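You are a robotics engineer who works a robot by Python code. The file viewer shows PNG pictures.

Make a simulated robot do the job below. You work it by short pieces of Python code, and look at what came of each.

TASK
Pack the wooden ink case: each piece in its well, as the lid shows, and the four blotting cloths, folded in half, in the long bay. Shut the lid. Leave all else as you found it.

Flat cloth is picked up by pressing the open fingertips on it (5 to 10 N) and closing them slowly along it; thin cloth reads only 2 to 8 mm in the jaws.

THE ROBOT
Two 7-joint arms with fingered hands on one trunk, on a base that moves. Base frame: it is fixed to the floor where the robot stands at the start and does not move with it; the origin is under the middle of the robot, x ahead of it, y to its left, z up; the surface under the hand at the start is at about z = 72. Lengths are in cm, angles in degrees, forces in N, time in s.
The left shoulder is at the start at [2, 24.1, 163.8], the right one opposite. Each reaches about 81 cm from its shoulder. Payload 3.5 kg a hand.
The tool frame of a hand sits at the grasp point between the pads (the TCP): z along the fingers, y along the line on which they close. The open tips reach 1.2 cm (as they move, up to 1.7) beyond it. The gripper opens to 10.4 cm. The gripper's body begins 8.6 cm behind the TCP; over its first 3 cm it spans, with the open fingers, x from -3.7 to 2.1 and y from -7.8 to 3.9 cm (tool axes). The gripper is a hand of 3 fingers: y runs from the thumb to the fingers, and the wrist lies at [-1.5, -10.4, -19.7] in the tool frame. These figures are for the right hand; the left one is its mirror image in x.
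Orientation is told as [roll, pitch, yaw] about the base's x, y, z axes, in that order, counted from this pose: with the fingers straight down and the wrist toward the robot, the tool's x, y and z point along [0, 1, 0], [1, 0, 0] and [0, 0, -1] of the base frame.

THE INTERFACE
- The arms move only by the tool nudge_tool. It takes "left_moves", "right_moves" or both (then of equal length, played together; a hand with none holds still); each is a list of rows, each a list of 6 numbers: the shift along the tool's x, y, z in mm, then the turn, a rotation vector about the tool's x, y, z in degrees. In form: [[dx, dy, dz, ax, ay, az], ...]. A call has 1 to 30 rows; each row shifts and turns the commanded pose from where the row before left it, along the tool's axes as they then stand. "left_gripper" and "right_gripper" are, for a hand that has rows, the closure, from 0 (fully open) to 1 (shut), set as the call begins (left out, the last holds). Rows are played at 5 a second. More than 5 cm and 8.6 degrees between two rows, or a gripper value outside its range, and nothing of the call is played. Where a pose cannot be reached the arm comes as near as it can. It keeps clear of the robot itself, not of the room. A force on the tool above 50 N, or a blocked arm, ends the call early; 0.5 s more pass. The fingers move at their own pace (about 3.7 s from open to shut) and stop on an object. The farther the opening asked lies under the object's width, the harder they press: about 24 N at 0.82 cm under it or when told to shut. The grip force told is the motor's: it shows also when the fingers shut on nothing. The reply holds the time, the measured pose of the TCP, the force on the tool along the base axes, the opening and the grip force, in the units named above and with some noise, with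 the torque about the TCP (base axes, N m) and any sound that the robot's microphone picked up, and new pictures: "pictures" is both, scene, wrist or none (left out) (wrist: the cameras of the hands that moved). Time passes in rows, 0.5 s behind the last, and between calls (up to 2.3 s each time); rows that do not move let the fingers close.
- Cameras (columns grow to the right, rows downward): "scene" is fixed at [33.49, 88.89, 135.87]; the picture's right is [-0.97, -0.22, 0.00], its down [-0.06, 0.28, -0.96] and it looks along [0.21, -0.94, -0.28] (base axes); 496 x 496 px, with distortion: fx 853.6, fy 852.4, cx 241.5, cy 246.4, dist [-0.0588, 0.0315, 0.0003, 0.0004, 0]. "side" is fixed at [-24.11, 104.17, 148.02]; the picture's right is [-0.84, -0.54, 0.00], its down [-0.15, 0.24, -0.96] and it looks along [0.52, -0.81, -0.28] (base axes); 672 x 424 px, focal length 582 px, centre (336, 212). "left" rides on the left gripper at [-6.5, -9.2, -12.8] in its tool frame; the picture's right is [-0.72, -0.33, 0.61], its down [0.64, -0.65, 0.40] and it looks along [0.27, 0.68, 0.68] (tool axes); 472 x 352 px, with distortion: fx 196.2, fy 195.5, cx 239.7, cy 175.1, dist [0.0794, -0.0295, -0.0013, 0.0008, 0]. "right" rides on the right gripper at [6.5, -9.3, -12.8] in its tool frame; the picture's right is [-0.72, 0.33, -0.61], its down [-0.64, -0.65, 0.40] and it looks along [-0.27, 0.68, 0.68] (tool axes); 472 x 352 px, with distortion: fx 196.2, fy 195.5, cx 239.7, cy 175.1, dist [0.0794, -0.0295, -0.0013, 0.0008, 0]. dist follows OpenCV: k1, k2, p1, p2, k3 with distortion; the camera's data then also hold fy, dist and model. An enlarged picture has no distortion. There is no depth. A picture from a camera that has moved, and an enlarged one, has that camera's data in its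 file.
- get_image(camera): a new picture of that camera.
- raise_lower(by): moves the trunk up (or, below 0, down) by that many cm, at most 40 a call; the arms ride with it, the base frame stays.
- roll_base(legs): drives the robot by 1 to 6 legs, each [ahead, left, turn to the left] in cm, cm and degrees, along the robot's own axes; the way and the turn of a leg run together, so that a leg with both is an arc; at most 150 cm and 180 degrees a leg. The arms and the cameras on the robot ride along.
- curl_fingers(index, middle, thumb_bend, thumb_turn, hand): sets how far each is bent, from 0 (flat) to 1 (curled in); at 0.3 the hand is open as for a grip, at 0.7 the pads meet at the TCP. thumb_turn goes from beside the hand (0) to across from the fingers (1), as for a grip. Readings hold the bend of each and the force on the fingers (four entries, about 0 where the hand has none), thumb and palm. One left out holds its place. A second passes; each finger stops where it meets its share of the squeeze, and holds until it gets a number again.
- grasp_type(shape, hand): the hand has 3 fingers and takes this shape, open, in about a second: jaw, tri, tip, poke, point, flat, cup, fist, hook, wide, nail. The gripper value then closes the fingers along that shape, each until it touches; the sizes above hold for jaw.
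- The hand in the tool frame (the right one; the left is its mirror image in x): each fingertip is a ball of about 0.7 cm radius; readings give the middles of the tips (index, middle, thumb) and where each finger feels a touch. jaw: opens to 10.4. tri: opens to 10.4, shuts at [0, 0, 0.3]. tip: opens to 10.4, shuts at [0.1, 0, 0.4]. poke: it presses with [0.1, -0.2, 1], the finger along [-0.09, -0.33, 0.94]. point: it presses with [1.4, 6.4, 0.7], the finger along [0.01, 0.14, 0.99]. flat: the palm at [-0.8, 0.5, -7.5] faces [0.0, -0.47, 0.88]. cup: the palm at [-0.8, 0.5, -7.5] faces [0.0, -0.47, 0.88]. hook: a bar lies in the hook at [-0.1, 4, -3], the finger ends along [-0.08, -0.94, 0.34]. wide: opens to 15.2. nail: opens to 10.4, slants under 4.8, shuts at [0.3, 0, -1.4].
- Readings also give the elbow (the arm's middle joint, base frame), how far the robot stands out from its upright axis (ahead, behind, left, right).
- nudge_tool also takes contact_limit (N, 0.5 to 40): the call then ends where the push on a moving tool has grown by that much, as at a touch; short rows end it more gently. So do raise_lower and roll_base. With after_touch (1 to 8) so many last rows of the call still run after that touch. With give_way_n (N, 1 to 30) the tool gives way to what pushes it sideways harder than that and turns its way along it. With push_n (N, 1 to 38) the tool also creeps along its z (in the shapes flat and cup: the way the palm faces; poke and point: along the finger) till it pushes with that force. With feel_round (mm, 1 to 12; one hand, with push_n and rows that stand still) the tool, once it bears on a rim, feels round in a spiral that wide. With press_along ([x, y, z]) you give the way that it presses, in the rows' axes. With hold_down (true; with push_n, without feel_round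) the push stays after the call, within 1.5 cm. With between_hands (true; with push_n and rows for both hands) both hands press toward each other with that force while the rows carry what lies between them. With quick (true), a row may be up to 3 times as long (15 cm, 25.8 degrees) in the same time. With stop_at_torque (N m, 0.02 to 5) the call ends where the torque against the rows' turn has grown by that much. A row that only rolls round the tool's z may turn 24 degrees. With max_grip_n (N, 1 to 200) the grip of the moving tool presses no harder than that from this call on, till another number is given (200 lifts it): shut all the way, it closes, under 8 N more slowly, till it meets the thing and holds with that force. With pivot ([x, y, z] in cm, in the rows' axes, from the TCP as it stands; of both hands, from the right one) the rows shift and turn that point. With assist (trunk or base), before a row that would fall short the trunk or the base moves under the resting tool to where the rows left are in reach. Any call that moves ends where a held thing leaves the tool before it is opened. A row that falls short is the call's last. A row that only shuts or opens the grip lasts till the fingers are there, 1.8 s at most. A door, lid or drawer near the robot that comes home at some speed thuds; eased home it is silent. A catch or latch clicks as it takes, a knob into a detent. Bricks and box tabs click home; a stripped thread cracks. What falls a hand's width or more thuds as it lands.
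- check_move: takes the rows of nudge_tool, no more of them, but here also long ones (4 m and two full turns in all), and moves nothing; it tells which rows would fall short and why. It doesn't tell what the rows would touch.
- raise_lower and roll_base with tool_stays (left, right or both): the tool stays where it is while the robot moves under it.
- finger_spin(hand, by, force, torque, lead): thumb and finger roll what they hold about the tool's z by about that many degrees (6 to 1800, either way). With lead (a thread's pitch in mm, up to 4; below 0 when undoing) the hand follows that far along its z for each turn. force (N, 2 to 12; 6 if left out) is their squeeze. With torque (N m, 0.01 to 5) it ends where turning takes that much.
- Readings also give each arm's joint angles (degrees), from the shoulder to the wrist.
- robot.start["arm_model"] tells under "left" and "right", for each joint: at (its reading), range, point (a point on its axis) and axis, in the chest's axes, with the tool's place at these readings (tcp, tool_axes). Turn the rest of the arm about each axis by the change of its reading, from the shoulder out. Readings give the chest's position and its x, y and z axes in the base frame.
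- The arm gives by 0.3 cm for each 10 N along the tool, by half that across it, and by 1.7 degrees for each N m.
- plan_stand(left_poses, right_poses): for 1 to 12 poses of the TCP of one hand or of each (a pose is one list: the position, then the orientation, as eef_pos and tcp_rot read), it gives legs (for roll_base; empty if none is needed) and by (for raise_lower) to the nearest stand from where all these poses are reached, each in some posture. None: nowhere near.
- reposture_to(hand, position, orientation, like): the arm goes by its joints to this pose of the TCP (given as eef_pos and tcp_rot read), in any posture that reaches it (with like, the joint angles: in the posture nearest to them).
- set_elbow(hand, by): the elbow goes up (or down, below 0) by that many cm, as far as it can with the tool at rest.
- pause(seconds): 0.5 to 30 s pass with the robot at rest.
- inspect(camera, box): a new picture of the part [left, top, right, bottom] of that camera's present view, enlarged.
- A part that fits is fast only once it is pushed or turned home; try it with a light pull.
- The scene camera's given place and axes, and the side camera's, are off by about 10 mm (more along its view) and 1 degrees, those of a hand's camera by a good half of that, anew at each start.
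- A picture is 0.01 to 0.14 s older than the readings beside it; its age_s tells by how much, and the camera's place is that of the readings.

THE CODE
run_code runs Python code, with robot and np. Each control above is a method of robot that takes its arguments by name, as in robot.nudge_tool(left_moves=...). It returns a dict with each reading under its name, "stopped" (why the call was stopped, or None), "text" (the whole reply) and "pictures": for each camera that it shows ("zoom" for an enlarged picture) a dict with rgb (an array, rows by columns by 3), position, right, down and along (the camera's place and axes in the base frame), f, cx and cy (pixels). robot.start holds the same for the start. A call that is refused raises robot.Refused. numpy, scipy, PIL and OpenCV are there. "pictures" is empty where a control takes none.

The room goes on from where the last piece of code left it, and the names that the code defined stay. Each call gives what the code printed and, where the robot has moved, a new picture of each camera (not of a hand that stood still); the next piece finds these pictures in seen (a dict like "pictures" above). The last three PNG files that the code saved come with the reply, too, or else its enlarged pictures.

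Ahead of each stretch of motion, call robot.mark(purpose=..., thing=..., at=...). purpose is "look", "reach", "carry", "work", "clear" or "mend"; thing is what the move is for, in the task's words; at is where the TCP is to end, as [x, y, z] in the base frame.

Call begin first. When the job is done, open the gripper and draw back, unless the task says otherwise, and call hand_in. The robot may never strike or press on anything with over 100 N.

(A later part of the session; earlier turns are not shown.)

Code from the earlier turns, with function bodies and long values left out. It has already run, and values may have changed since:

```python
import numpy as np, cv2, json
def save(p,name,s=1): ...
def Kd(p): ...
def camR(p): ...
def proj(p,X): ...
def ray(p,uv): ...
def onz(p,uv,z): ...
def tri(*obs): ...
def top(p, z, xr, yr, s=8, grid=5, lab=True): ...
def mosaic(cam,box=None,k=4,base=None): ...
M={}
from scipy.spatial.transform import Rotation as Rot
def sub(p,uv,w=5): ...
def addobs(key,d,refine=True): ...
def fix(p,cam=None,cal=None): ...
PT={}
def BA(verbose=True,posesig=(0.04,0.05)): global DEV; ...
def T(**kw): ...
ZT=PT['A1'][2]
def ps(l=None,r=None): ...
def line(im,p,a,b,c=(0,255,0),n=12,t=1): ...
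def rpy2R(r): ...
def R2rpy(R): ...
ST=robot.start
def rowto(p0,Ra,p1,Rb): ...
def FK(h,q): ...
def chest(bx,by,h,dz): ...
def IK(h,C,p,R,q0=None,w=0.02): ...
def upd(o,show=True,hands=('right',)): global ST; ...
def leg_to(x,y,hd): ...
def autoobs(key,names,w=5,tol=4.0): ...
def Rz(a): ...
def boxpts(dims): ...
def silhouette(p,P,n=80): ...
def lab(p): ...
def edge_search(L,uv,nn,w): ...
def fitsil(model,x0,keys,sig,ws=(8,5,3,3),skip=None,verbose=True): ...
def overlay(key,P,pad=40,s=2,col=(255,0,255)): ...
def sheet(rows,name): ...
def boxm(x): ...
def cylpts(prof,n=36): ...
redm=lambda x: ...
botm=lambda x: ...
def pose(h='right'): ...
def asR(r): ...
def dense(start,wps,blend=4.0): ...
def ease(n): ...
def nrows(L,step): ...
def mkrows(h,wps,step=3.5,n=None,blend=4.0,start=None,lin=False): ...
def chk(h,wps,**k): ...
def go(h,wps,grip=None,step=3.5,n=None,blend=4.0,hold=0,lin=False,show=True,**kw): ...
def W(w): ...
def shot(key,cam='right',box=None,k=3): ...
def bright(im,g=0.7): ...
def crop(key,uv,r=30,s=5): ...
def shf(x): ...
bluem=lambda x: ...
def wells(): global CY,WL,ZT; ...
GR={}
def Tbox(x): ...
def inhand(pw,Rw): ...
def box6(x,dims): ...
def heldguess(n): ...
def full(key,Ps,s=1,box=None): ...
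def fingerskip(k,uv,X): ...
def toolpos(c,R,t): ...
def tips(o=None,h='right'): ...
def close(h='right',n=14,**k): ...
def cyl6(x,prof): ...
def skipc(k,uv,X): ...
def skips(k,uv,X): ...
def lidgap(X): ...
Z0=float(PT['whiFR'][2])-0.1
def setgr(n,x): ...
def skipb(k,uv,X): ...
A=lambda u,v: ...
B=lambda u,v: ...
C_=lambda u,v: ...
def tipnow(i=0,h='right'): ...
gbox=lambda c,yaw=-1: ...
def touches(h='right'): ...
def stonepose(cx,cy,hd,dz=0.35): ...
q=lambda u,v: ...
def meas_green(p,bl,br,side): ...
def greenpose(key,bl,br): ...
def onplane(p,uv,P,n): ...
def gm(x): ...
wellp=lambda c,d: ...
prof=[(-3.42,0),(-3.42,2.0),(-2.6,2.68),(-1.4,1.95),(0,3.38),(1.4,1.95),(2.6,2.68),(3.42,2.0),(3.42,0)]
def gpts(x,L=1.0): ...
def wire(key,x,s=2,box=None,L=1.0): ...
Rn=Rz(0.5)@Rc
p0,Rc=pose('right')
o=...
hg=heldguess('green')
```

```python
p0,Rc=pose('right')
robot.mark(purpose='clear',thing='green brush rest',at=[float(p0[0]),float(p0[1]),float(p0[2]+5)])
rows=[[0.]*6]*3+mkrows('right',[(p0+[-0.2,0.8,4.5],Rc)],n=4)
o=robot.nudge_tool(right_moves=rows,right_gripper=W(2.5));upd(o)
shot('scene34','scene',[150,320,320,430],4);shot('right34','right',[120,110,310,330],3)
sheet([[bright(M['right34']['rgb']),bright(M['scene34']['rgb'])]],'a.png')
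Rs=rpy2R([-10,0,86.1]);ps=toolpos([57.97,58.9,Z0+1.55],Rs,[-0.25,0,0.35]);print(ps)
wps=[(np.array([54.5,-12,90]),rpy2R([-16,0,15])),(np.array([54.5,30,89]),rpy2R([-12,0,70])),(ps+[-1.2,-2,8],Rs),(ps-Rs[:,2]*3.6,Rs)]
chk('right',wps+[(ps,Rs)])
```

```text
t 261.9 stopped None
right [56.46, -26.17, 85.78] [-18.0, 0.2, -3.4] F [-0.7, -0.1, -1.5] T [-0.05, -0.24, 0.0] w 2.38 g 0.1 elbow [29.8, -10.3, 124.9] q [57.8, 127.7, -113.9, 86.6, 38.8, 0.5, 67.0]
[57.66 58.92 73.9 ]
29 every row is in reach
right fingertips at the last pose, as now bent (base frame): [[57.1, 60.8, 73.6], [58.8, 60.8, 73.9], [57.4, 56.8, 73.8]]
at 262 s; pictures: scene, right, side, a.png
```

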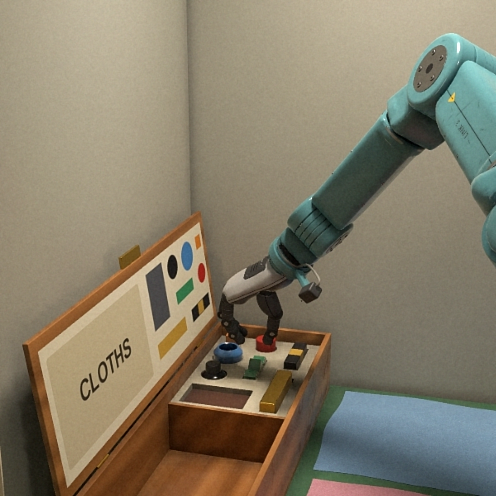

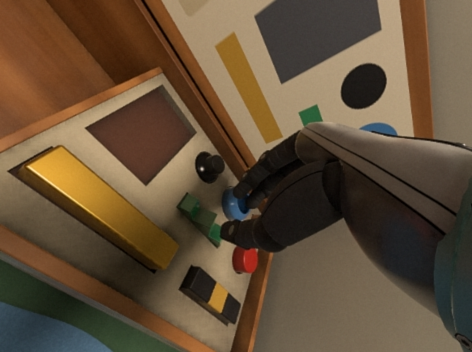

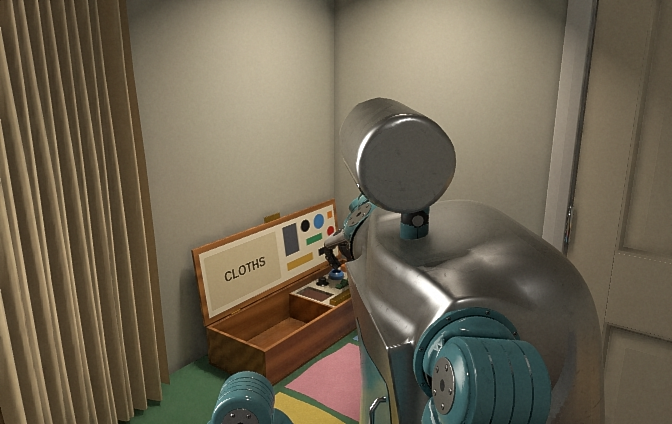

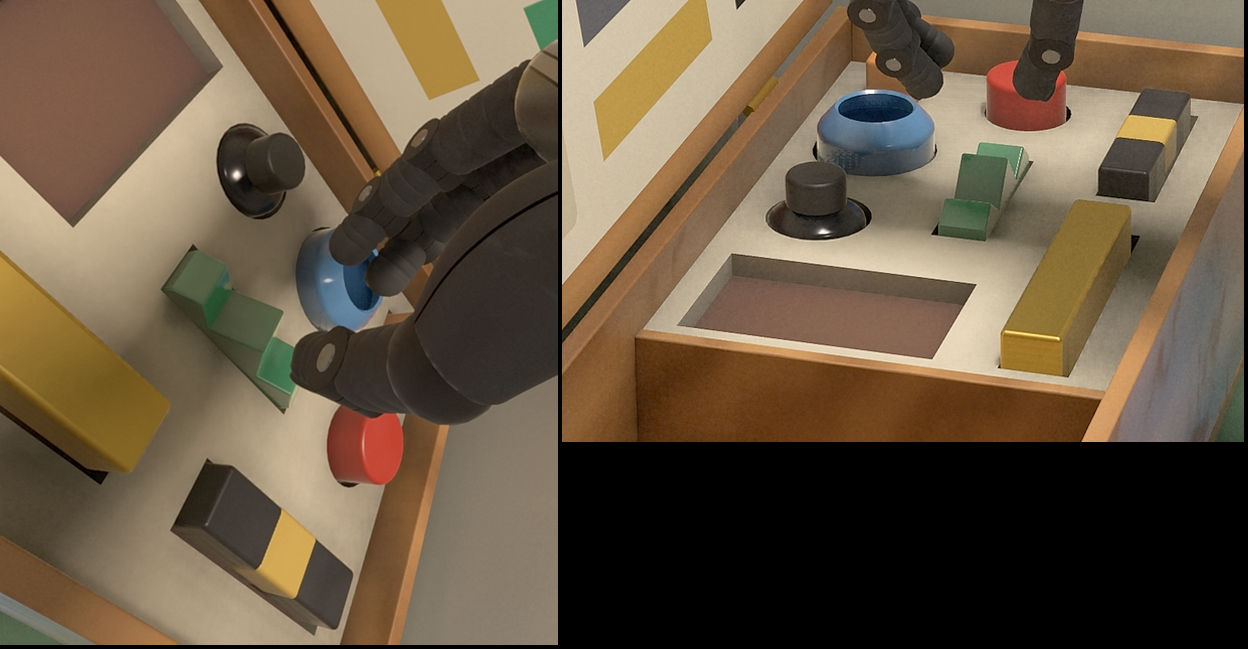

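```python
robot.mark(purpose='reach',thing='inkstone',at=[float(v) for v in ps])
o=go('right',wps,grip=W(7.8))
shot('right35','right',[120,110,330,300],3)
sm=lambda x:box6([x[0],x[1],Z0+1.18,0,0,x[2]],[8.88,5.48,2.36])
x=fitsil(sm,[57.97,58.9,-3.9],['right35'],[1,1,5],skip=None)
sheet([[full('right35',[sm(x)])]],'a.png')
```

```text
t 268.0 stopped None
right [56.9, 58.95, 77.67] [-10.0, 0.0, 85.8] F [-0.7, 0.1, 0.6] T [-0.09, -0.1, -0.04] w 8.09 g 0.0 elbow [45.8, 22.0, 96.3] q [54.4, 28.0, -48.0, 80.0, 45.5, -58.0, -11.7]
[58.   58.87 -4.03] n [65] med 0.13
at 268 s; pictures: scene, right, side, a.png
```

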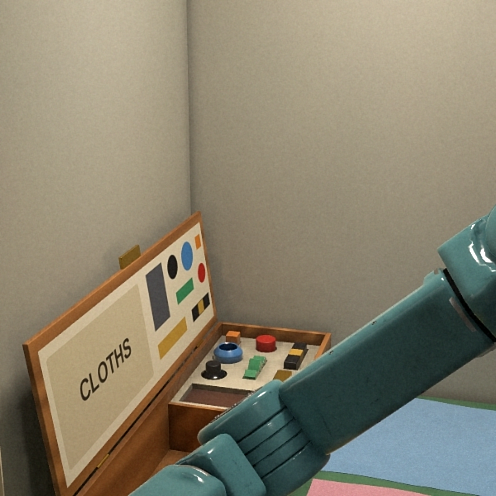

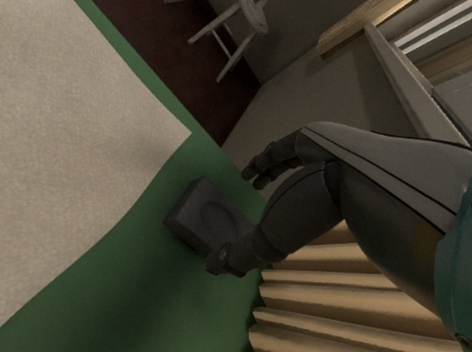

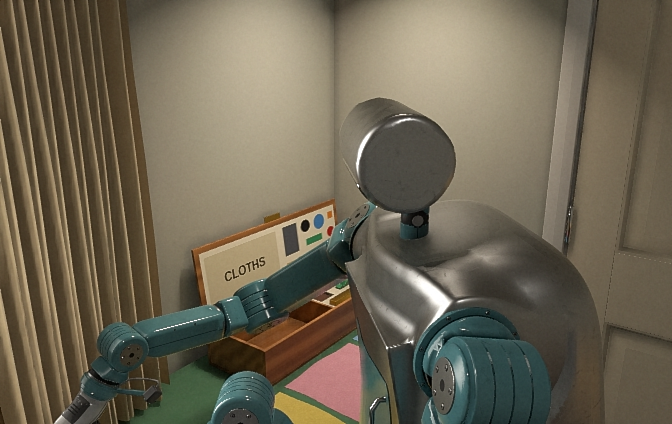

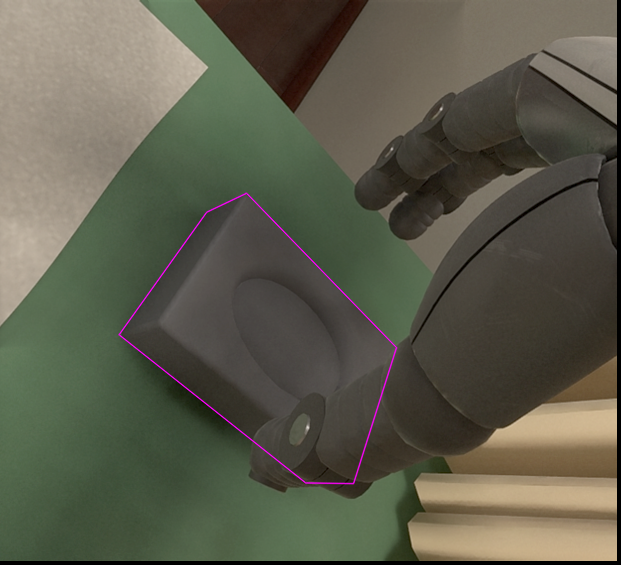

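```python
Rs=rpy2R([-10,0,86.0]);ps=toolpos([58.0,58.87,Z0+1.55],Rs,[-0.12,0,0.35])
o=go('right',[(ps,Rs)],grip=W(6.8),n=5)
o=close('right',24)
setgr('stone',[58.0,58.87,Z0+1.18,0,0,-4.03]);print(GR['stone'])
print(PT)
print(robot.start['arm_model'])
```

```text
t 269.4 stopped None
right [57.85, 58.88, 73.94] [-10.0, 0.0, 86.3] F [-0.4, 0.3, -0.3] T [-0.05, -0.06, -0.01] w 7.07 g 0.0 elbow [45.0, 22.6, 95.5] q [53.1, 26.1, -48.5, 72.4, 46.9, -52.0, -17.1]
t 271.1 stopped None
right [57.86, 58.89, 73.93] [-10.0, 0.0, 86.3] F [-0.3, 1.3, -0.1] T [-0.03, -0.1, -0.03] w 4.73 g 24.0 elbow [45.0, 22.6, 95.5] q [53.1, 26.1, -48.5, 72.4, 46.8, -52.0, -17.1]
[[0.66, 3.07, 0.43], [-1.11, 3.2, 0.35], [0.04, -3.42, 0.31]] [13.8, 8.9, 0.0, 0.1, 21.5, 0.0] [[0.61, 2.67, 0.4], [-1.1, 2.72, 0.41], [-0.02, -2.86, 0.27]] [0.52, 0.51, 0.54, 1.0]
(array([-0.02, -0.01,  0.72]), array([[-0.98, -0.01, -0.17],
       [-0.01,  1.  ,  0.  ],
       [ 0.17,  0.  , -0.98]]))
{'A1': array([ 64.98, -14.96,  79.92]), 'A2': array([ 64.62, -20.82,  79.92]), 'A3': array([ 55.36, -20.24,  79.92]), 'A4': array([ 55.73, -14.38,  79.92]), 'B1': array([ 53.4 , -14.24,  79.92]), 'B2': array([ 52.7 , -25.5 ,  79.92]), 'B3': array([ 50.23, -25.34,  79.92]), 'B4': array([ 50.93, -14.08,  79.92]), 'C1': array([ 57.81, -23.84,  79.92]), 'C2': array([ 57.37, -31.09,  79.92]), 'C3': array([ 55.29, -30.96,  79.92]), 'C4': array([ 55.75, -23.71,  79.92]), 'D1': array([ 52.42, -28.41,  79.92]), 'D2': array([ 51.9 , -36.67,  79.92]), 'D3': array([ 49.64, -36.51,  79.92]), 'D4': array([ 50.15, -28.26,  79.92]), 'E1': array([ 63.21, -35.18,  79.92]), 'E2': array([ 63.08, -37.46,  79.92]), 'E3': array([ 60.8 , -37.28,  79.92]), 'E4': array([ 60.95, -35.04,  79.92]), 'G1': array([ 67.81, -15.1 ,  88.08]), 'G2': array([ 67.1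 , -26.43,  88.09]), 'G3': array([ 66.79, -26.41,  85.89]), 'G4': array([ 67.49, -15.08,  85.89]), 'L1': array([ 69.24, -15.19,  98.21]), 'L2': array([ 68.87, -21.09,  98.21]), 'L3': array([ 67.72, -21.03,  90.08]), 'L4': array([ 68.08, -15.12,  90.08]), 'P1': array([71.21, 13.9 , 99.46]), 'P2': array([ 67.95, -38.58,  99.45]), 'P3': array([ 65.71, -38.49,  83.59]), 'P4': array([68.97, 14.03, 83.61]), 'blueFL': array([ 45.65, -13.67,  72.2 ]), 'blueFR': array([ 43.68, -38.56,  72.11]), 'pinkFL': array([47.31, 13.3 , 72.15]), 'pinkFR': array([ 45.36, -11.59,  72.12]), 'yelFR': array([47.04, 15.37, 72.15]), 'whiFL': array([50.64, 67.19, 72.16]), 'whiFR': array([48.69, 42.31, 72.15]), 'yelFL': array([48.99, 40.25, 72.14])}
{'left': {'at': [10.56, 12.93, -37.19, 91.59, -6.98, -63.13, 41.9], 'range': [[-66.0, 170.0], [-23.0, 147.0], [-147.0, 147.0], [2.0, 144.0], [-164.0, 164.0], [-115.0, 115.0], [-172.0, 172.0]], 'point': [[2.0, 17.35, 0.0], [2.0, 24.05, 0.0], [3.62, 26.08, -8.67], [9.71, 29.11, -28.86], [17.44, 24.4, -31.26], [32.63, 13.13, -30.51], [35.94, 13.12, -34.9]], 'axis': [[0.0, -1.0, 0.0], [0.9831, 0.0, 0.1833], [-0.1787, -0.2237, 0.9581], [-0.5616, -0.7764, -0.286], [-0.8026, 0.5952, -0.0397], [-0.533, -0.7455, -0.4002], [-0.6016, 0.0013, 0.7988]], 'slides': [False, False, False, False, False, False, False], 'tcp': [43.07, 11.59, -50.23], 'tool_axes': [[-0.0006, 1.0, -0.002], [1.0, 0.0006, -0.0003], [-0.0003, -0.002, -1.0]]}, 'right': {'at': [-2.0, 14.46, -8.84, 85.81, 7.8, -45.18, 10.52], 'range': [[-66.0, 170.0], [-23.0, 147.0], [-147.0, 147.0], [2.0, 144.0], [-164.0, 164.0], [-115.0, 115.0], [-172.0, 172.0]], 'point': [[2.0, -17.35, 0.0], [2.0, -24.05, 0.0], [1.69, -26.31, -8.76], [3.81, -31.15, -29.4], [12.25, -30.74, -33.43], [30.82, -28.28, -36.15], [34.13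, -28.27, -40.54]], 'axis': [[0.0, -1.0, 0.0], [-0.9994, 0.0, 0.035], [-0.0339, -0.2497, -0.9677], [0.1622, -0.9568, 0.2412], [0.9811, 0.1302, -0.1434], [0.1463, -0.9832, 0.1087], [0.6015, 0.0012, -0.7989]], 'slides': [False, False, False, False, False, False, False], 'tcp': [41.26, -26.74, -55.87], 'tool_axes': [[-0.0005, 1.0, 0.0011], [1.0, 0.0005, -0.0004], [-0.0004, 0.0011, -1.0]]}}
at 271 s; pictures: scene, right, side
```

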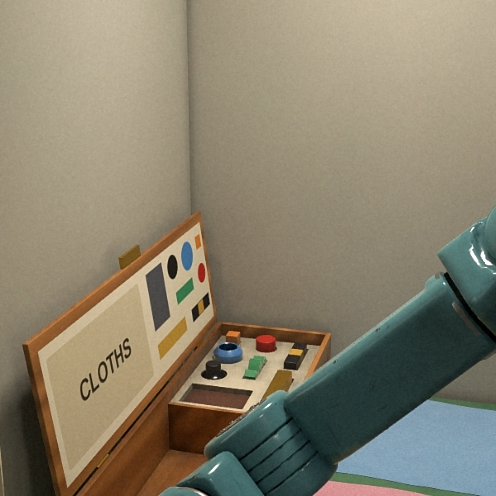

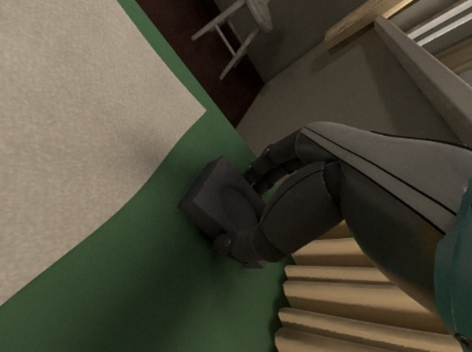

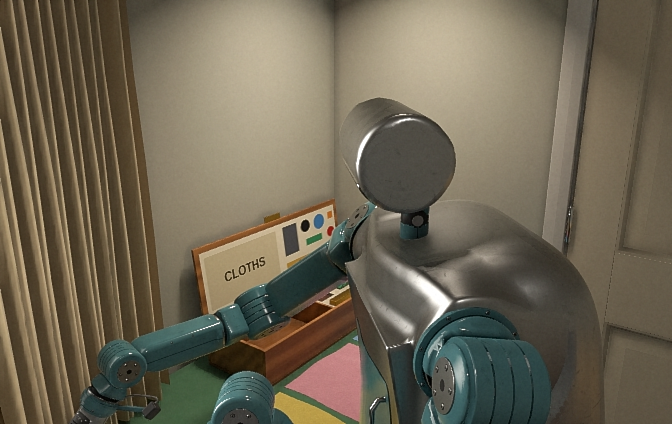

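```python
Rd=rpy2R([0,0,-4])
P_R={'well':([60.1,-17.6,81],rpy2R([-10,0,86.4])),'pinch':([33.9,-8.2,73.2],Rd),'lift':([40,-8.6,88],Rd),'rim':([52,-9,90],Rd),'bay':([61,-9,75],Rd),'blue':([33,-20,73.2],Rd),'yel':([35.3,18.4,73.2],Rd)}
P_L={'pinch':([35.1,10.8,73.2],Rd),'lift':([41,10.4,88],Rd),'rim':([53,10,90],Rd),'bay':([62,10,75],Rd),'yel':([36.7,37.3,73.2],Rd)}
for st in [(0,8,0,-49),(0,6,-4,-44),(0,6,-4,-40),(-2,6,-4,-44),(-1,10,-8,-44)]:
    C=chest(*st);print(st,C[0].round(1))
    for h,PP in(('right',P_R),('left',P_L)):
        for k_,(p,R) in PP.items():
            q,e,P=IK(h,C,p,R,q0=[20,20,-15,100,0,-60,10])
            print('  ',h,k_,q.round(0),'err %.1f'%e,'elbow',P[3].round(0))
```

```text
(0, 8, 0, -49) [  6.4   8.  114.8]
   right well [ 53.  19.  -7.  64.  57. -94. -85.] err 0.1 elbow [ 30. -26.  96.]
   right pinch [-15.   8. -22. 136. -18. -76.  26.] err 0.0 elbow [ -2. -19.  86.]
   right lift [  46.   38.  -49.  141.   24. -112.   67.] err 4.0 elbow [ 25. -33.  95.]
   right rim [  37.    4.  -16.  120.   -1. -110.   19.] err 0.0 elbow [ 24. -17.  89.]
   right bay [ 36.   3. -16.  84.  -2. -74.  20.] err 0.0 elbow [ 24. -17.  89.]
   right blue [-23.  19.   3. 138.   7. -68.  18.] err 0.0 elbow [ -5. -26.  89.]
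   right yel [  5. -20. -53.  96. -46. -84.  50.] err 0.1 elbow [ 7. -4. 87.]
   left pinch [ -4.  -3. -41. 122. -30. -80.  28.] err 0.0 elbow [ 3. 29. 85.]
   left lift [  63.   18.  -73.  129.   24. -112.   79.] err 0.3 elbow [33. 39. 98.]
   left rim [  41.  -13.  -28.  105.  -13. -104.   21.] err 0.0 elbow [26. 24. 91.]
   left bay [ 44. -12. -24.  67. -11. -68.  24.] err 0.0 elbow [27. 25. 92.]
   left yel [-16.  27.   3. 132.  19. -67.  13.] err 0.0 elbow [-1. 46. 89.]
(0, 6, -4, -44) [  5.2   5.6 119.8]
   right well [ 58.   9.  -7.  43.  49. -85. -96.] err 0.2 elbow [ 30. -25. 102.]
   right pinch [-12.   5. -26. 121. -21. -68.  27.] err 0.0 elbow [ -2. -20.  90.]
   right lift [  12.    2.  -26.  134.  -13. -102.   21.] err 0.0 elbow [ 10. -18.  90.]
   right rim [ 32.  -1. -21. 109.  -5. -98.  20.] err 0.0 elbow [ 20. -18.  93.]
   right bay [ 39.  -4. -19.  65.  -6. -60.  22.] err 0.0 elbow [ 23. -17.  95.]
   right blue [-17.  18.  -9. 126.   0. -62.  20.] err 0.0 elbow [ -5. -27.  92.]
   right yel [ 12. -20. -60.  78. -38. -79.  62.] err 0.1 elbow [10. -6. 92.]
   left pinch [-10.   1. -32. 117. -28. -69.  31.] err 0.0 elbow [ 2. 29. 90.]
   left lift [  12.   -4.  -33.  130.  -21. -102.   22.] err 0.0 elbow [13. 25. 90.]
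   left rim [ 33.  -6. -24. 107. -10. -98.  22.] err 0.0 elbow [23. 24. 93.]
   left bay [ 39.  -6. -21.  63.  -9. -60.  25.] err 0.0 elbow [26. 24. 95.]
   left yel [-22.  28.   7. 121.  20. -54.  11.] err 0.0 elbow [-1. 45. 95.]
(0, 6, -4, -40) [  4.3   5.7 123.8]
   right well [  64.    5.    2.   20.   40.  -75. -109.] err 0.7 elbow [ 31. -23. 110.]
   right pinch [-12.   4. -25. 112. -21. -60.  29.] err 0.0 elbow [ -3. -19.  94.]
   right lift [  7.   3. -26. 127. -13. -93.  22.] err 0.0 elbow [  7. -19.  93.]
   right rim [ 28.  -0. -21. 104.  -6. -90.  21.] err 0.0 elbow [ 18. -18.  97.]
   right bay [ 41.  -5. -19.  51.  -8. -50.  24.] err 0.1 elbow [ 24. -16. 100.]
   right blue [-17.  17. -10. 116.  -1. -54.  20.] err 0.0 elbow [ -5. -26.  96.]
   right yel [ 14. -20. -60.  68. -37. -72.  68.] err 0.1 elbow [10. -6. 97.]
   left pinch [-10.  -0. -30. 108. -28. -61.  33.] err 0.0 elbow [ 1. 28. 94.]
   left lift [  8.  -3. -32. 124. -20. -93.  24.] err 0.0 elbow [11. 26. 94.]
   left rim [ 29.  -5. -24. 101. -10. -89.  23.] err 0.0 elbow [21. 25. 97.]
   left bay [ 41.  -8. -20.  49. -11. -50.  27.] err 0.1 elbow [ 27.  23. 101.]
   left yel [-20.  28.   1. 112.  18. -47.  13.] err 0.0 elbow [-1. 45. 99.]
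(-2, 6, -4, -44) [  3.2   5.6 119.8]
   right well [  66.    6.   -1.   27.   42.  -81. -103.] err 0.4 elbow [ 30. -23. 106.]
   right pinch [ -8.   5. -26. 119. -19. -69.  27.] err 0.0 elbow [ -2. -19.  90.]
   right lift [  15.    1.  -25.  130.  -12. -101.   21.] err 0.0 elbow [ 10. -18.  90.]
   right rim [ 35.  -1. -21. 104.  -5. -96.  20.] err 0.0 elbow [ 20. -18.  94.]
   right bay [ 44.  -5. -19.  57.  -6. -57.  22.] err 0.1 elbow [ 23. -16.  97.]
   right blue [-13.  18. -10. 123.   1. -63.  20.] err 0.0 elbow [ -5. -27.  92.]
   right yel [ 17. -20. -60.  75. -35. -79.  64.] err 0.1 elbow [10. -6. 93.]
   left pinch [ -6.   0. -31. 115. -25. -70.  30.] err 0.0 elbow [ 2. 28. 90.]
   left lift [  16.   -4.  -31.  126.  -19. -101.   22.] err 0.0 elbow [13. 25. 90.]
   left rim [ 36.  -6. -23. 102.  -9. -95.  21.] err 0.0 elbow [23. 24. 94.]
   left bay [ 44.  -7. -20.  55.  -8. -57.  25.] err 0.1 elbow [26. 23. 97.]
   left yel [-18.  28.   5. 119.  21. -55.  11.] err 0.0 elbow [-1. 45. 95.]
(-1, 10, -8, -44) [  4.2   9.3 119.8]
   right well [  72.    5.    4.   14.   37.  -78. -111.] err 2.1 elbow [ 30. -21. 109.]
   right pinch [ -7.   9. -24. 120. -13. -68.  23.] err 0.0 elbow [ -3. -17.  90.]
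   right lift [  16.    5.  -24.  130.   -5. -101.   19.] err 0.0 elbow [  9. -17.  90.]
   right rim [ 36.   1. -21. 104.  -0. -95.  17.] err 0.0 elbow [ 19. -17.  94.]
   right bay [ 44.  -4. -19.  56.  -3. -56.  17.] err 0.1 elbow [ 23. -14.  97.]
   right blue [-11.  23.  -9. 121.   8. -61.  16.] err 0.0 elbow [ -5. -25.  92.]
   right yel [  6. -20. -53.  83. -42. -73.  51.] err 0.1 elbow [ 5. -3. 92.]
   left pinch [ -8.  -3. -34. 114. -32. -71.  35.] err 0.0 elbow [ 3. 31. 90.]
   left lift [  14.   -8.  -34.  126.  -25. -102.   25.] err 0.0 elbow [14. 27. 90.]
   left rim [ 34.  -7. -24. 104. -14. -97.  24.] err 0.0 elbow [24. 26. 94.]
   left bay [ 41.  -7. -20.  60. -12. -60.  29.] err 0.0 elbow [27. 26. 96.]
   left yel [-23.  23.   6. 124.  13. -56.  15.] err 0.0 elbow [-1. 46. 94.]
at 271 s; pictures: none, as the robot has not moved
```

```python
robot.mark(purpose='carry',thing='inkstone',at=[60.1,-17.6,80.8])
o=robot.raise_lower(by=5);upd(o,True,('right','left'));tips();print(o['chest position'])
p0,Rc=pose('right')
wps=[(np.array([49.5,53.1,89.0]),rpy2R([-10,0,108]))]
t=chk('right',wps)
if 'every row' in t and o['right_grip_force']>15 and o['right_gripper_width']>4:
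    o=go('right',wps);tips()
    print(leg_to(0,6,-4))
```

```text
t 272.4 stopped None
right [57.85, 58.85, 78.88] [-10.2, 0.1, 86.4] F [0.2, 0.5, -2.9] T [-0.11, -0.01, 0.01] w 4.66 g 24.1 elbow [42.6, 23.6, 99.8] q [49.6, 20.8, -40.7, 66.7, 44.1, -54.2, -24.2]
left [24.02, 67.0, 92.59] [-0.1, 0.2, 42.2] F [0.1, -0.4, 0.2] T [0.02, 0.02, 0.05] w 10.37 g 0.0 elbow [-4.9, 65.3, 93.4] q [30.6, 14.0, -35.0, 131.5, 3.4, -112.1, 38.6]
[[0.66, 3.07, 0.43], [-1.13, 3.16, 0.36], [0.04, -3.42, 0.31]] [13.6, 8.4, 0.0, 0.1, 22.3, 0.0] [[0.6, 2.74, 0.36], [-1.11, 2.66, 0.44], [0.01, -2.9, 0.38]] [0.52, 0.51, 0.54, 1.0]
[3.44, 32.66, 120.06]
7 every row is in reach
right fingertips at the last pose, as now bent (base frame): [[48.1, 55.9, 88.6], [49.7, 56.4, 88.9], [50.7, 49.9, 88.8]]
t 274.2 stopped None
right [49.57, 53.09, 89.1] [-10.2, -0.3, 108.0] F [0.1, 0.5, -2.9] T [-0.09, -0.01, 0.03] w 4.62 g 24.2 elbow [45.0, 16.1, 101.3] q [46.2, 35.7, -38.3, 101.2, 60.4, -71.5, -29.2]
[[0.66, 3.07, 0.43], [-1.13, 3.16, 0.36], [0.04, -3.42, 0.31]] [13.6, 8.5, 0.0, 0.0, 22.1, 0.0] [[0.62, 2.75, 0.41], [-1.09, 2.69, 0.47], [0.04, -2.9, 0.33]] [0.52, 0.51, 0.54, 1.0]
[-7.7252676278997185, -22.873024094741407, -46.3]
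at 274 s; pictures: scene, right, left, side
```

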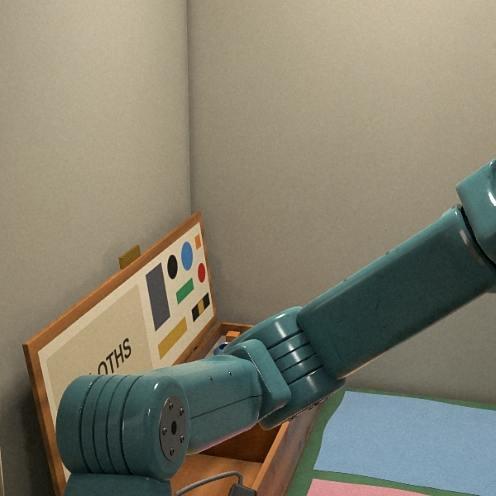

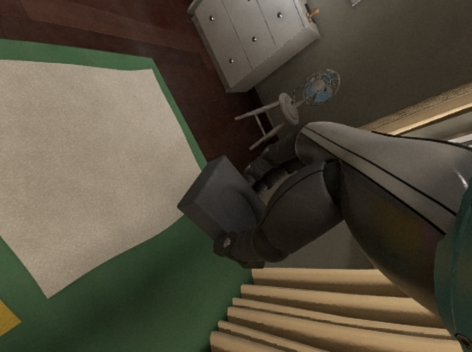

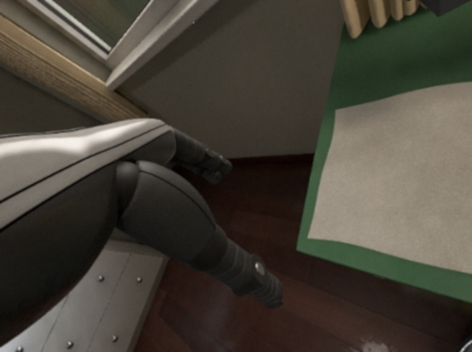

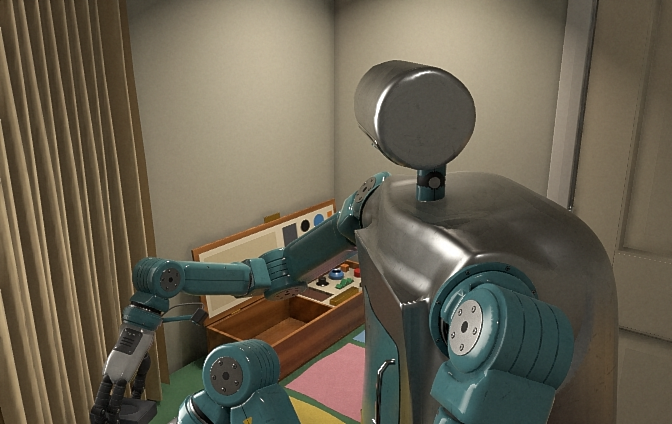

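```python
o=robot.set_elbow(hand='right',by=-6.5);upd(o);print(o['stands out'],o['text'][-300:])
def rf(p):
    bx,by,h=ST['robot x, y, heading'];return Rz(-h)@(np.array(p)-[bx,by,0])
e=rf(o['right_elbow']);print(e,Rz(-4)@e+[0,7,0])
```

```text
t 275.6 stopped None
right [49.6, 53.09, 89.04] [-10.1, -0.4, 108.1] F [-0.1, 0.4, -2.7] T [-0.11, -0.05, -0.01] w 4.62 g 24.4 elbow [36.7, 22.8, 94.8] q [34.6, 11.6, -9.3, 100.9, 41.1, -93.3, -47.4]
[57.0, 24.0, 37.0, 36.0] 1, -93.3, -47.4]
right_elbow: [36.7, 22.8, 94.8]
trunk travel left (down, up): [-29.5, 45.9]
robot x, y, heading: [-0.2, 29.49, 42.3]
stands out: [57.0, 24.0, 37.0, 36.0]
chest position: [3.42, 32.63, 120.15]
chest axes: [[0.7341, 0.6663, -0.1311], [-0.672, 0.7405, 0.0002], [0.0972, 0.0879, 0.9914]]
[ 22.79 -29.78  94.8 ] [ 20.66 -24.3   94.8 ]
at 276 s; pictures: scene, side
```

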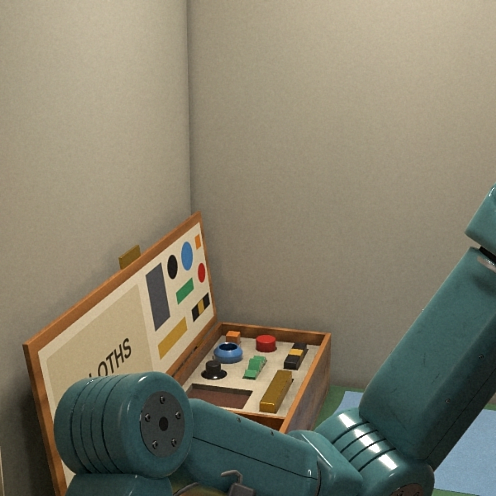

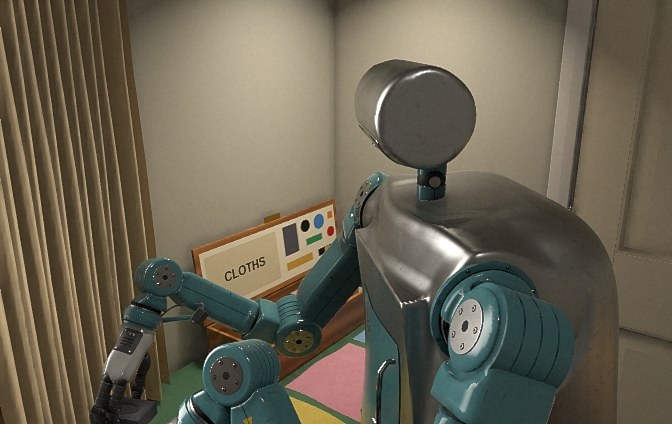

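```python
o=robot.roll_base(legs=[leg_to(0,6,-4)]);upd(o,True,('right','left'));print(o['robot x, y, heading'],o['stands out'],o['chest position']);tips()
Rw=Rz(CY+4.03)@rpy2R([-10,0,86.3]);print(Rot.from_matrix(Rw@GR['stone'][1]).as_euler('xyz',degrees=True))
pw=toolpos([WL['stone'][0],WL['stone'][1],ZT+1.3+1.18],Rw,GR['stone'][0]);print(pw)
chk('right',[(pw+[-1,0.5,3.5],Rw),(pw,Rw),(pw-[0,0,2.2],Rw)])
```

```text
t 278.4 stopped None
right [51.08, -14.61, 89.05] [-10.1, -0.3, 61.0] F [0.4, 0.2, -2.4] T [-0.1, 0.08, 0.02] w 4.59 g 24.0 elbow [20.1, -25.8, 94.8] q [34.7, 11.7, -9.5, 100.9, 41.1, -93.3, -47.2]
left [43.84, 13.58, 92.62] [-0.1, 0.2, -4.9] F [-0.1, 0.2, -0.8] T [-0.06, -0.06, 0.0] w 10.37 g 0.0 elbow [22.8, 33.6, 93.5] q [30.4, 14.0, -35.0, 131.5, 3.4, -111.9, 38.5]
[-0.16, 5.47, -4.8] [57.0, 24.0, 37.0, 36.0] [4.65, 5.29, 120.15]
[[0.66, 3.07, 0.43], [-1.23, 3.13, 0.4], [0.04, -3.42, 0.31]] [14.0, 9.7, 0.1, 0.1, 23.6, 0.0] [[0.57, 2.7, 0.42], [-1.28, 2.73, 0.34], [-0.03, -2.94, 0.31]] [0.52, 0.51, 0.55, 1.0]
[ 0.    0.   -3.57]
[ 60.03 -17.58  83.1 ]
8 every row is in reach
right fingertips at the last pose, as now bent (base frame): [[59.7, -14.4, 80.4], [61.4, -14.5, 80.7], [59.9, -21.0, 80.6]]
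at 278 s; pictures: scene, right, left, side
```

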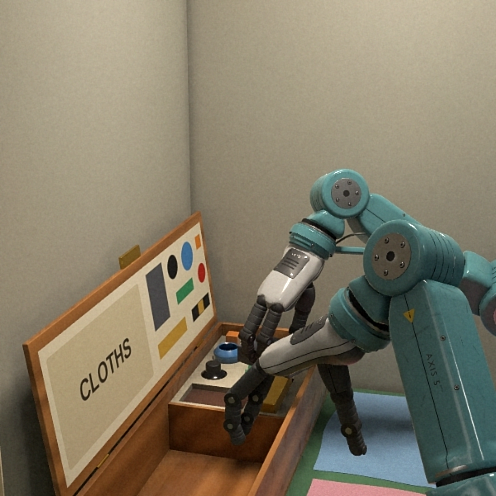

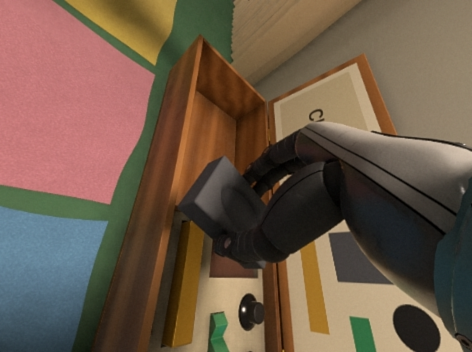

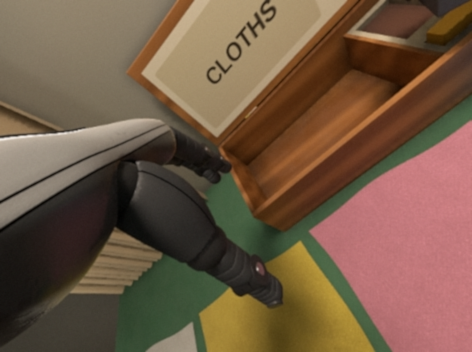

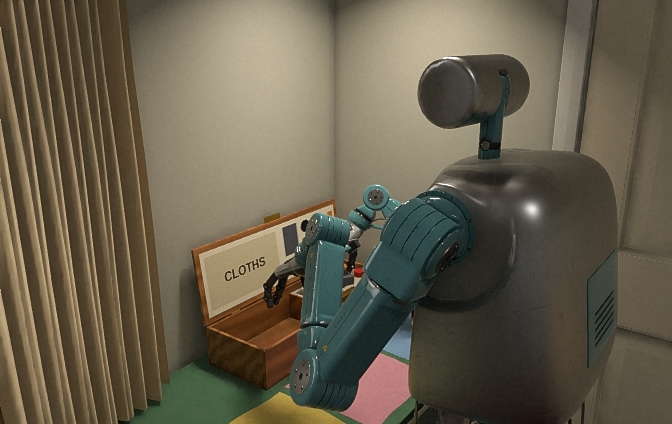

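```python
o=go('right',[(pw+[-1,0.5,3.5],Rw),(pw,Rw)]);tips();print(o['stands out'])
shot('right36','right',[140,110,330,320],3);shot('left36','left',[330,0,472,90],5);shot('scene36','scene',[150,330,320,430],4)
hg=heldguess('stone');print(hg)
stm=lambda x:box6(x,[8.88,5.48,2.36])
wp_=wellp(WL['stone'],[9.3,5.9])
sheet([[full('right36',[stm(hg),wp_]),full('left36',[stm(hg),wp_])],[full('scene36',[stm(hg),wp_])]],'a.png')
```

```text
t 280.3 stopped None
right [59.98, -17.61, 83.15] [-10.2, -0.1, 86.4] F [0.6, 0.7, -2.4] T [-0.16, 0.1, 0.03] w 4.56 g 24.0 elbow [29.4, -25.6, 104.0] q [60.2, 10.2, -14.5, 42.2, 54.9, -84.0, -93.7]
[[0.66, 3.07, 0.43], [-1.23, 3.13, 0.4], [-0.14, -3.32, 0.22]] [13.9, 9.9, 0.1, 0.0, 23.7, 0.1] [[0.56, 2.68, 0.36], [-1.18, 2.72, 0.37], [-0.07, -2.83, 0.33]] [0.52, 0.51, 0.55, 1.0]
[65.0, 24.0, 37.0, 35.0]
[ 60.12 -17.63  82.45   0.1   -0.2   -3.93]
at 280 s; pictures: scene, right, side, a.png
```

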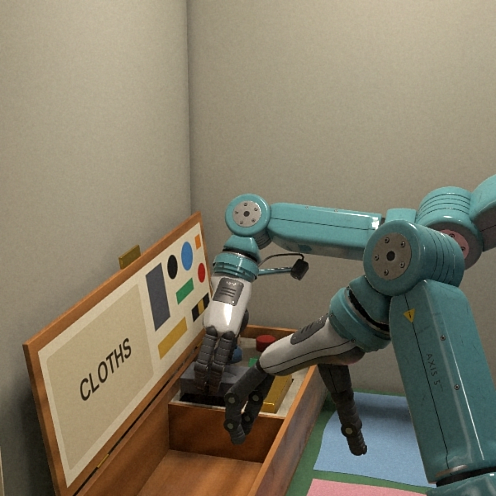

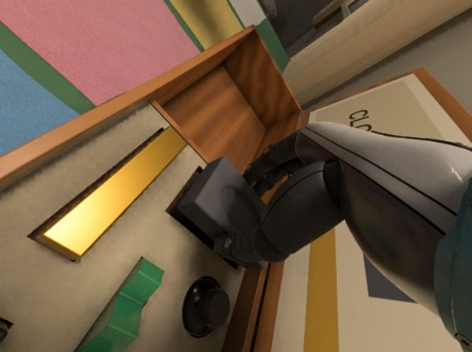

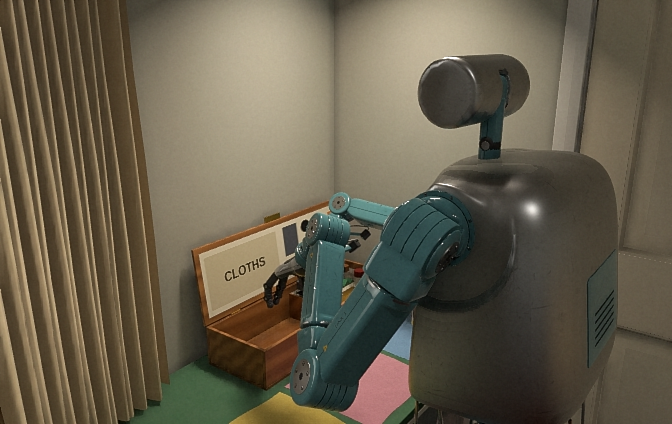

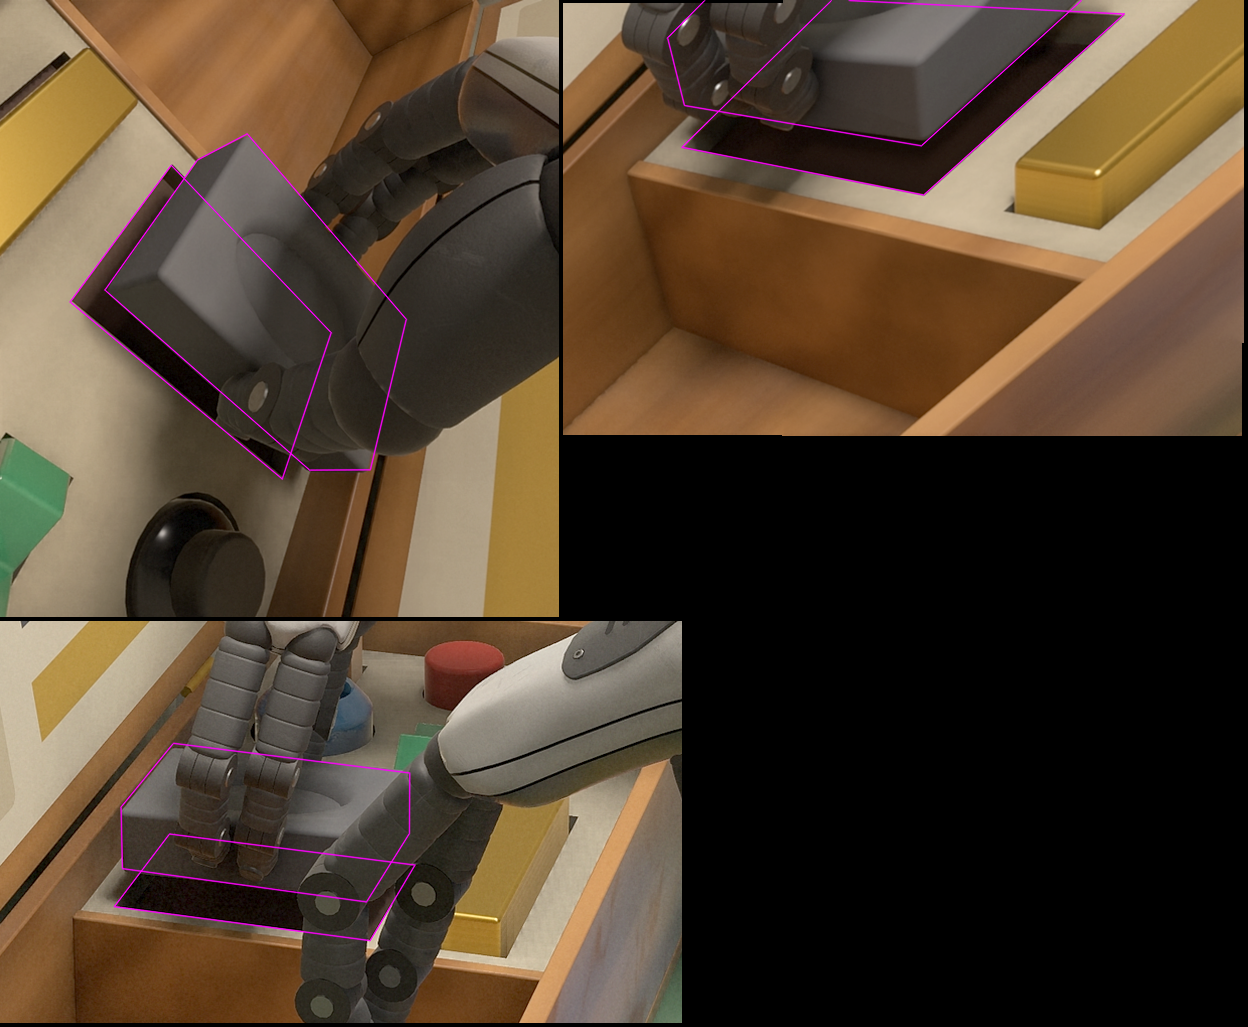

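```python
def sk(k,uv,X):
    tp,tR=pose();t=tR.T@(X-tp)
    if k.startswith('right'): return -3.5<t[0]<2.0 or (t[0]<-2 and t[1]>-1.5)
    if k.startswith('left'): return t[0]<1.5 or uv[1]<8
    return abs(t[0]+0.3)<2.2 or (t[0]>1.5 and t[2]>0.2)
x=fitsil(stm,hg,['right36','left36','scene36'],[.5,.5,.5,3,3,3],ws=(6,4,3),skip=sk)
for ks in (['right36'],['right36','scene36'],['right36','left36']): fitsil(stm,hg,ks,[.3,.3,.3,1,1,1],ws=(6,4,3),skip=sk)
sheet([[full('right36',[stm(x)]),full('left36',[stm(x)])],[full('scene36',[stm(x)])]],'a.png')
```

```text
[ 60.14 -17.68  82.39   0.66   1.65  -3.74] n [33, 20, 26] med 0.37
[ 60.11 -17.7   82.51  -0.26   0.19  -3.8 ] n [33] med 0.12
[ 60.14 -17.67  82.38   0.45   1.6   -3.92] n [33, 27] med 0.32
[ 60.12 -17.69  82.47  -0.15   0.41  -3.86] n [33, 20] med 0.11
at 280 s; pictures: a.png
```

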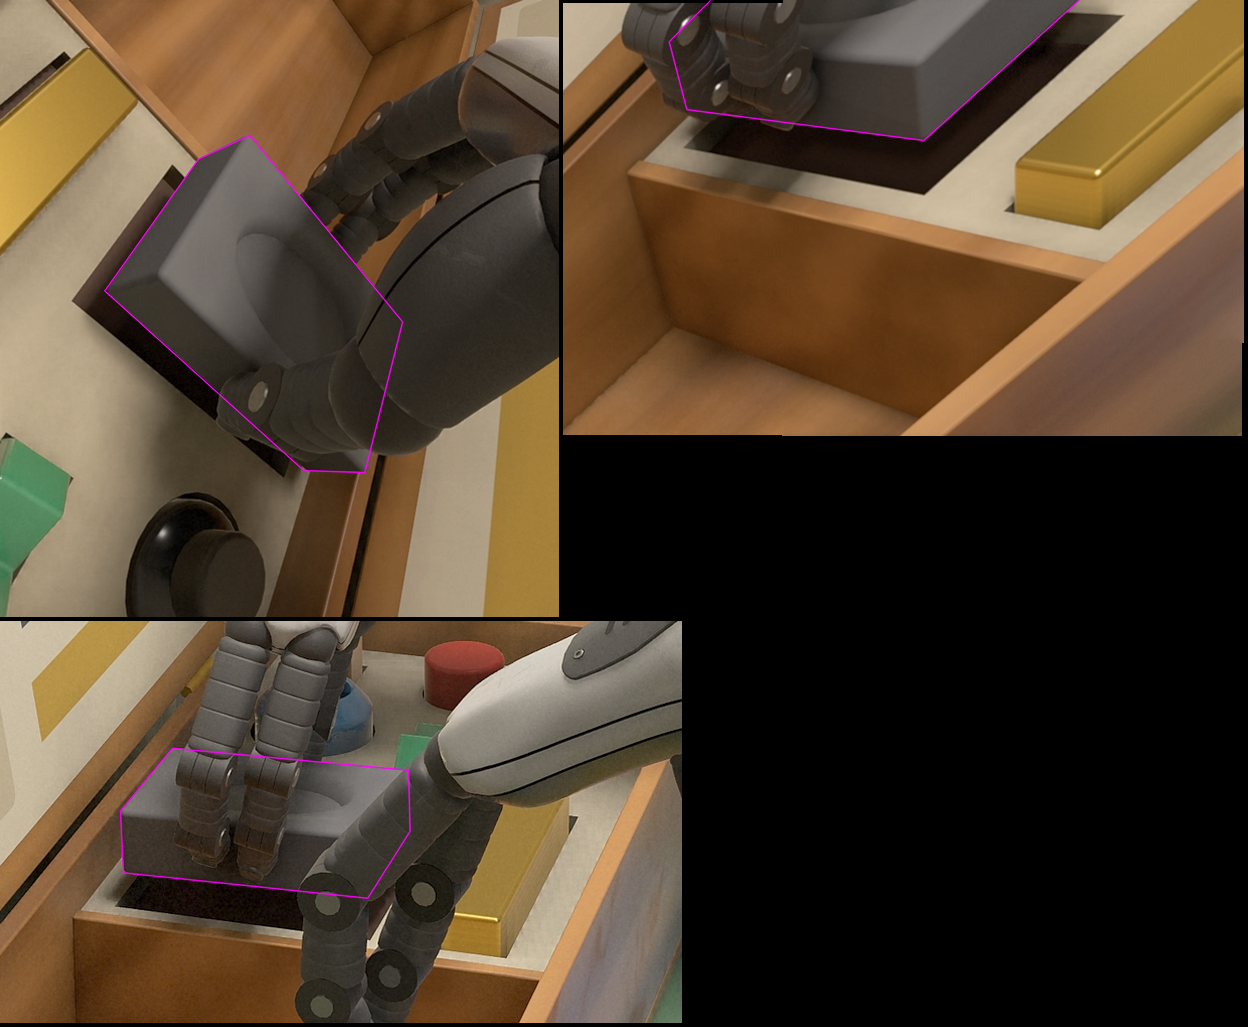

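```python
setgr('stone',[60.13,-17.69,82.45,0,0.6,-3.82])
p0,Rc=pose('right');Rn=Rz(0.25)@Rc
o=go('right',[(p0+[0.05,0.10,-0.5],Rn),(p0+[0.05,0.10,-2.5],Rn)],step=0.5,lin=True,blend=0.2,contact_limit=4.5,show=False);upd(o)
tips();hg=heldguess('stone');print(hg,'bottom',hg[2]-1.18)
shot('right37','right',[140,110,330,320],3);shot('left37','left',[330,0,472,90],5)
sheet([[bright(M['right37']['rgb']),bright(M['left37']['rgb'])]],'a.png')
```

```text
t 282.1 stopped stopped in row 6 (right hand): the force on the tool changed by as much as was asked; the commanded pose now lies on the row's line, as far along as the tool got
right [60.08, -17.52, 81.3] [-10.2, -0.1, 86.9] F [0.8, 0.4, -0.2] T [-0.11, 0.12, 0.06] w 4.56 g 24.4 elbow [29.9, -25.1, 104.5] q [61.4, 9.2, -14.6, 35.8, 54.9, -81.1, -97.9]
[[0.66, 3.07, 0.43], [-1.1, 3.13, 0.37], [-0.08, -3.41, 0.31]] [14.9, 9.5, 0.0, 0.0, 22.8, 0.0] [[0.62, 2.9, 0.55], [-1.03, 2.69, 0.34], [0.03, -2.86, 0.3]] [0.51, 0.51, 0.55, 1.0]
[ 60.23 -17.6   80.6   -0.     0.6   -3.32] bottom 79.41999999999999
at 282 s; pictures: scene, right, side, a.png
```

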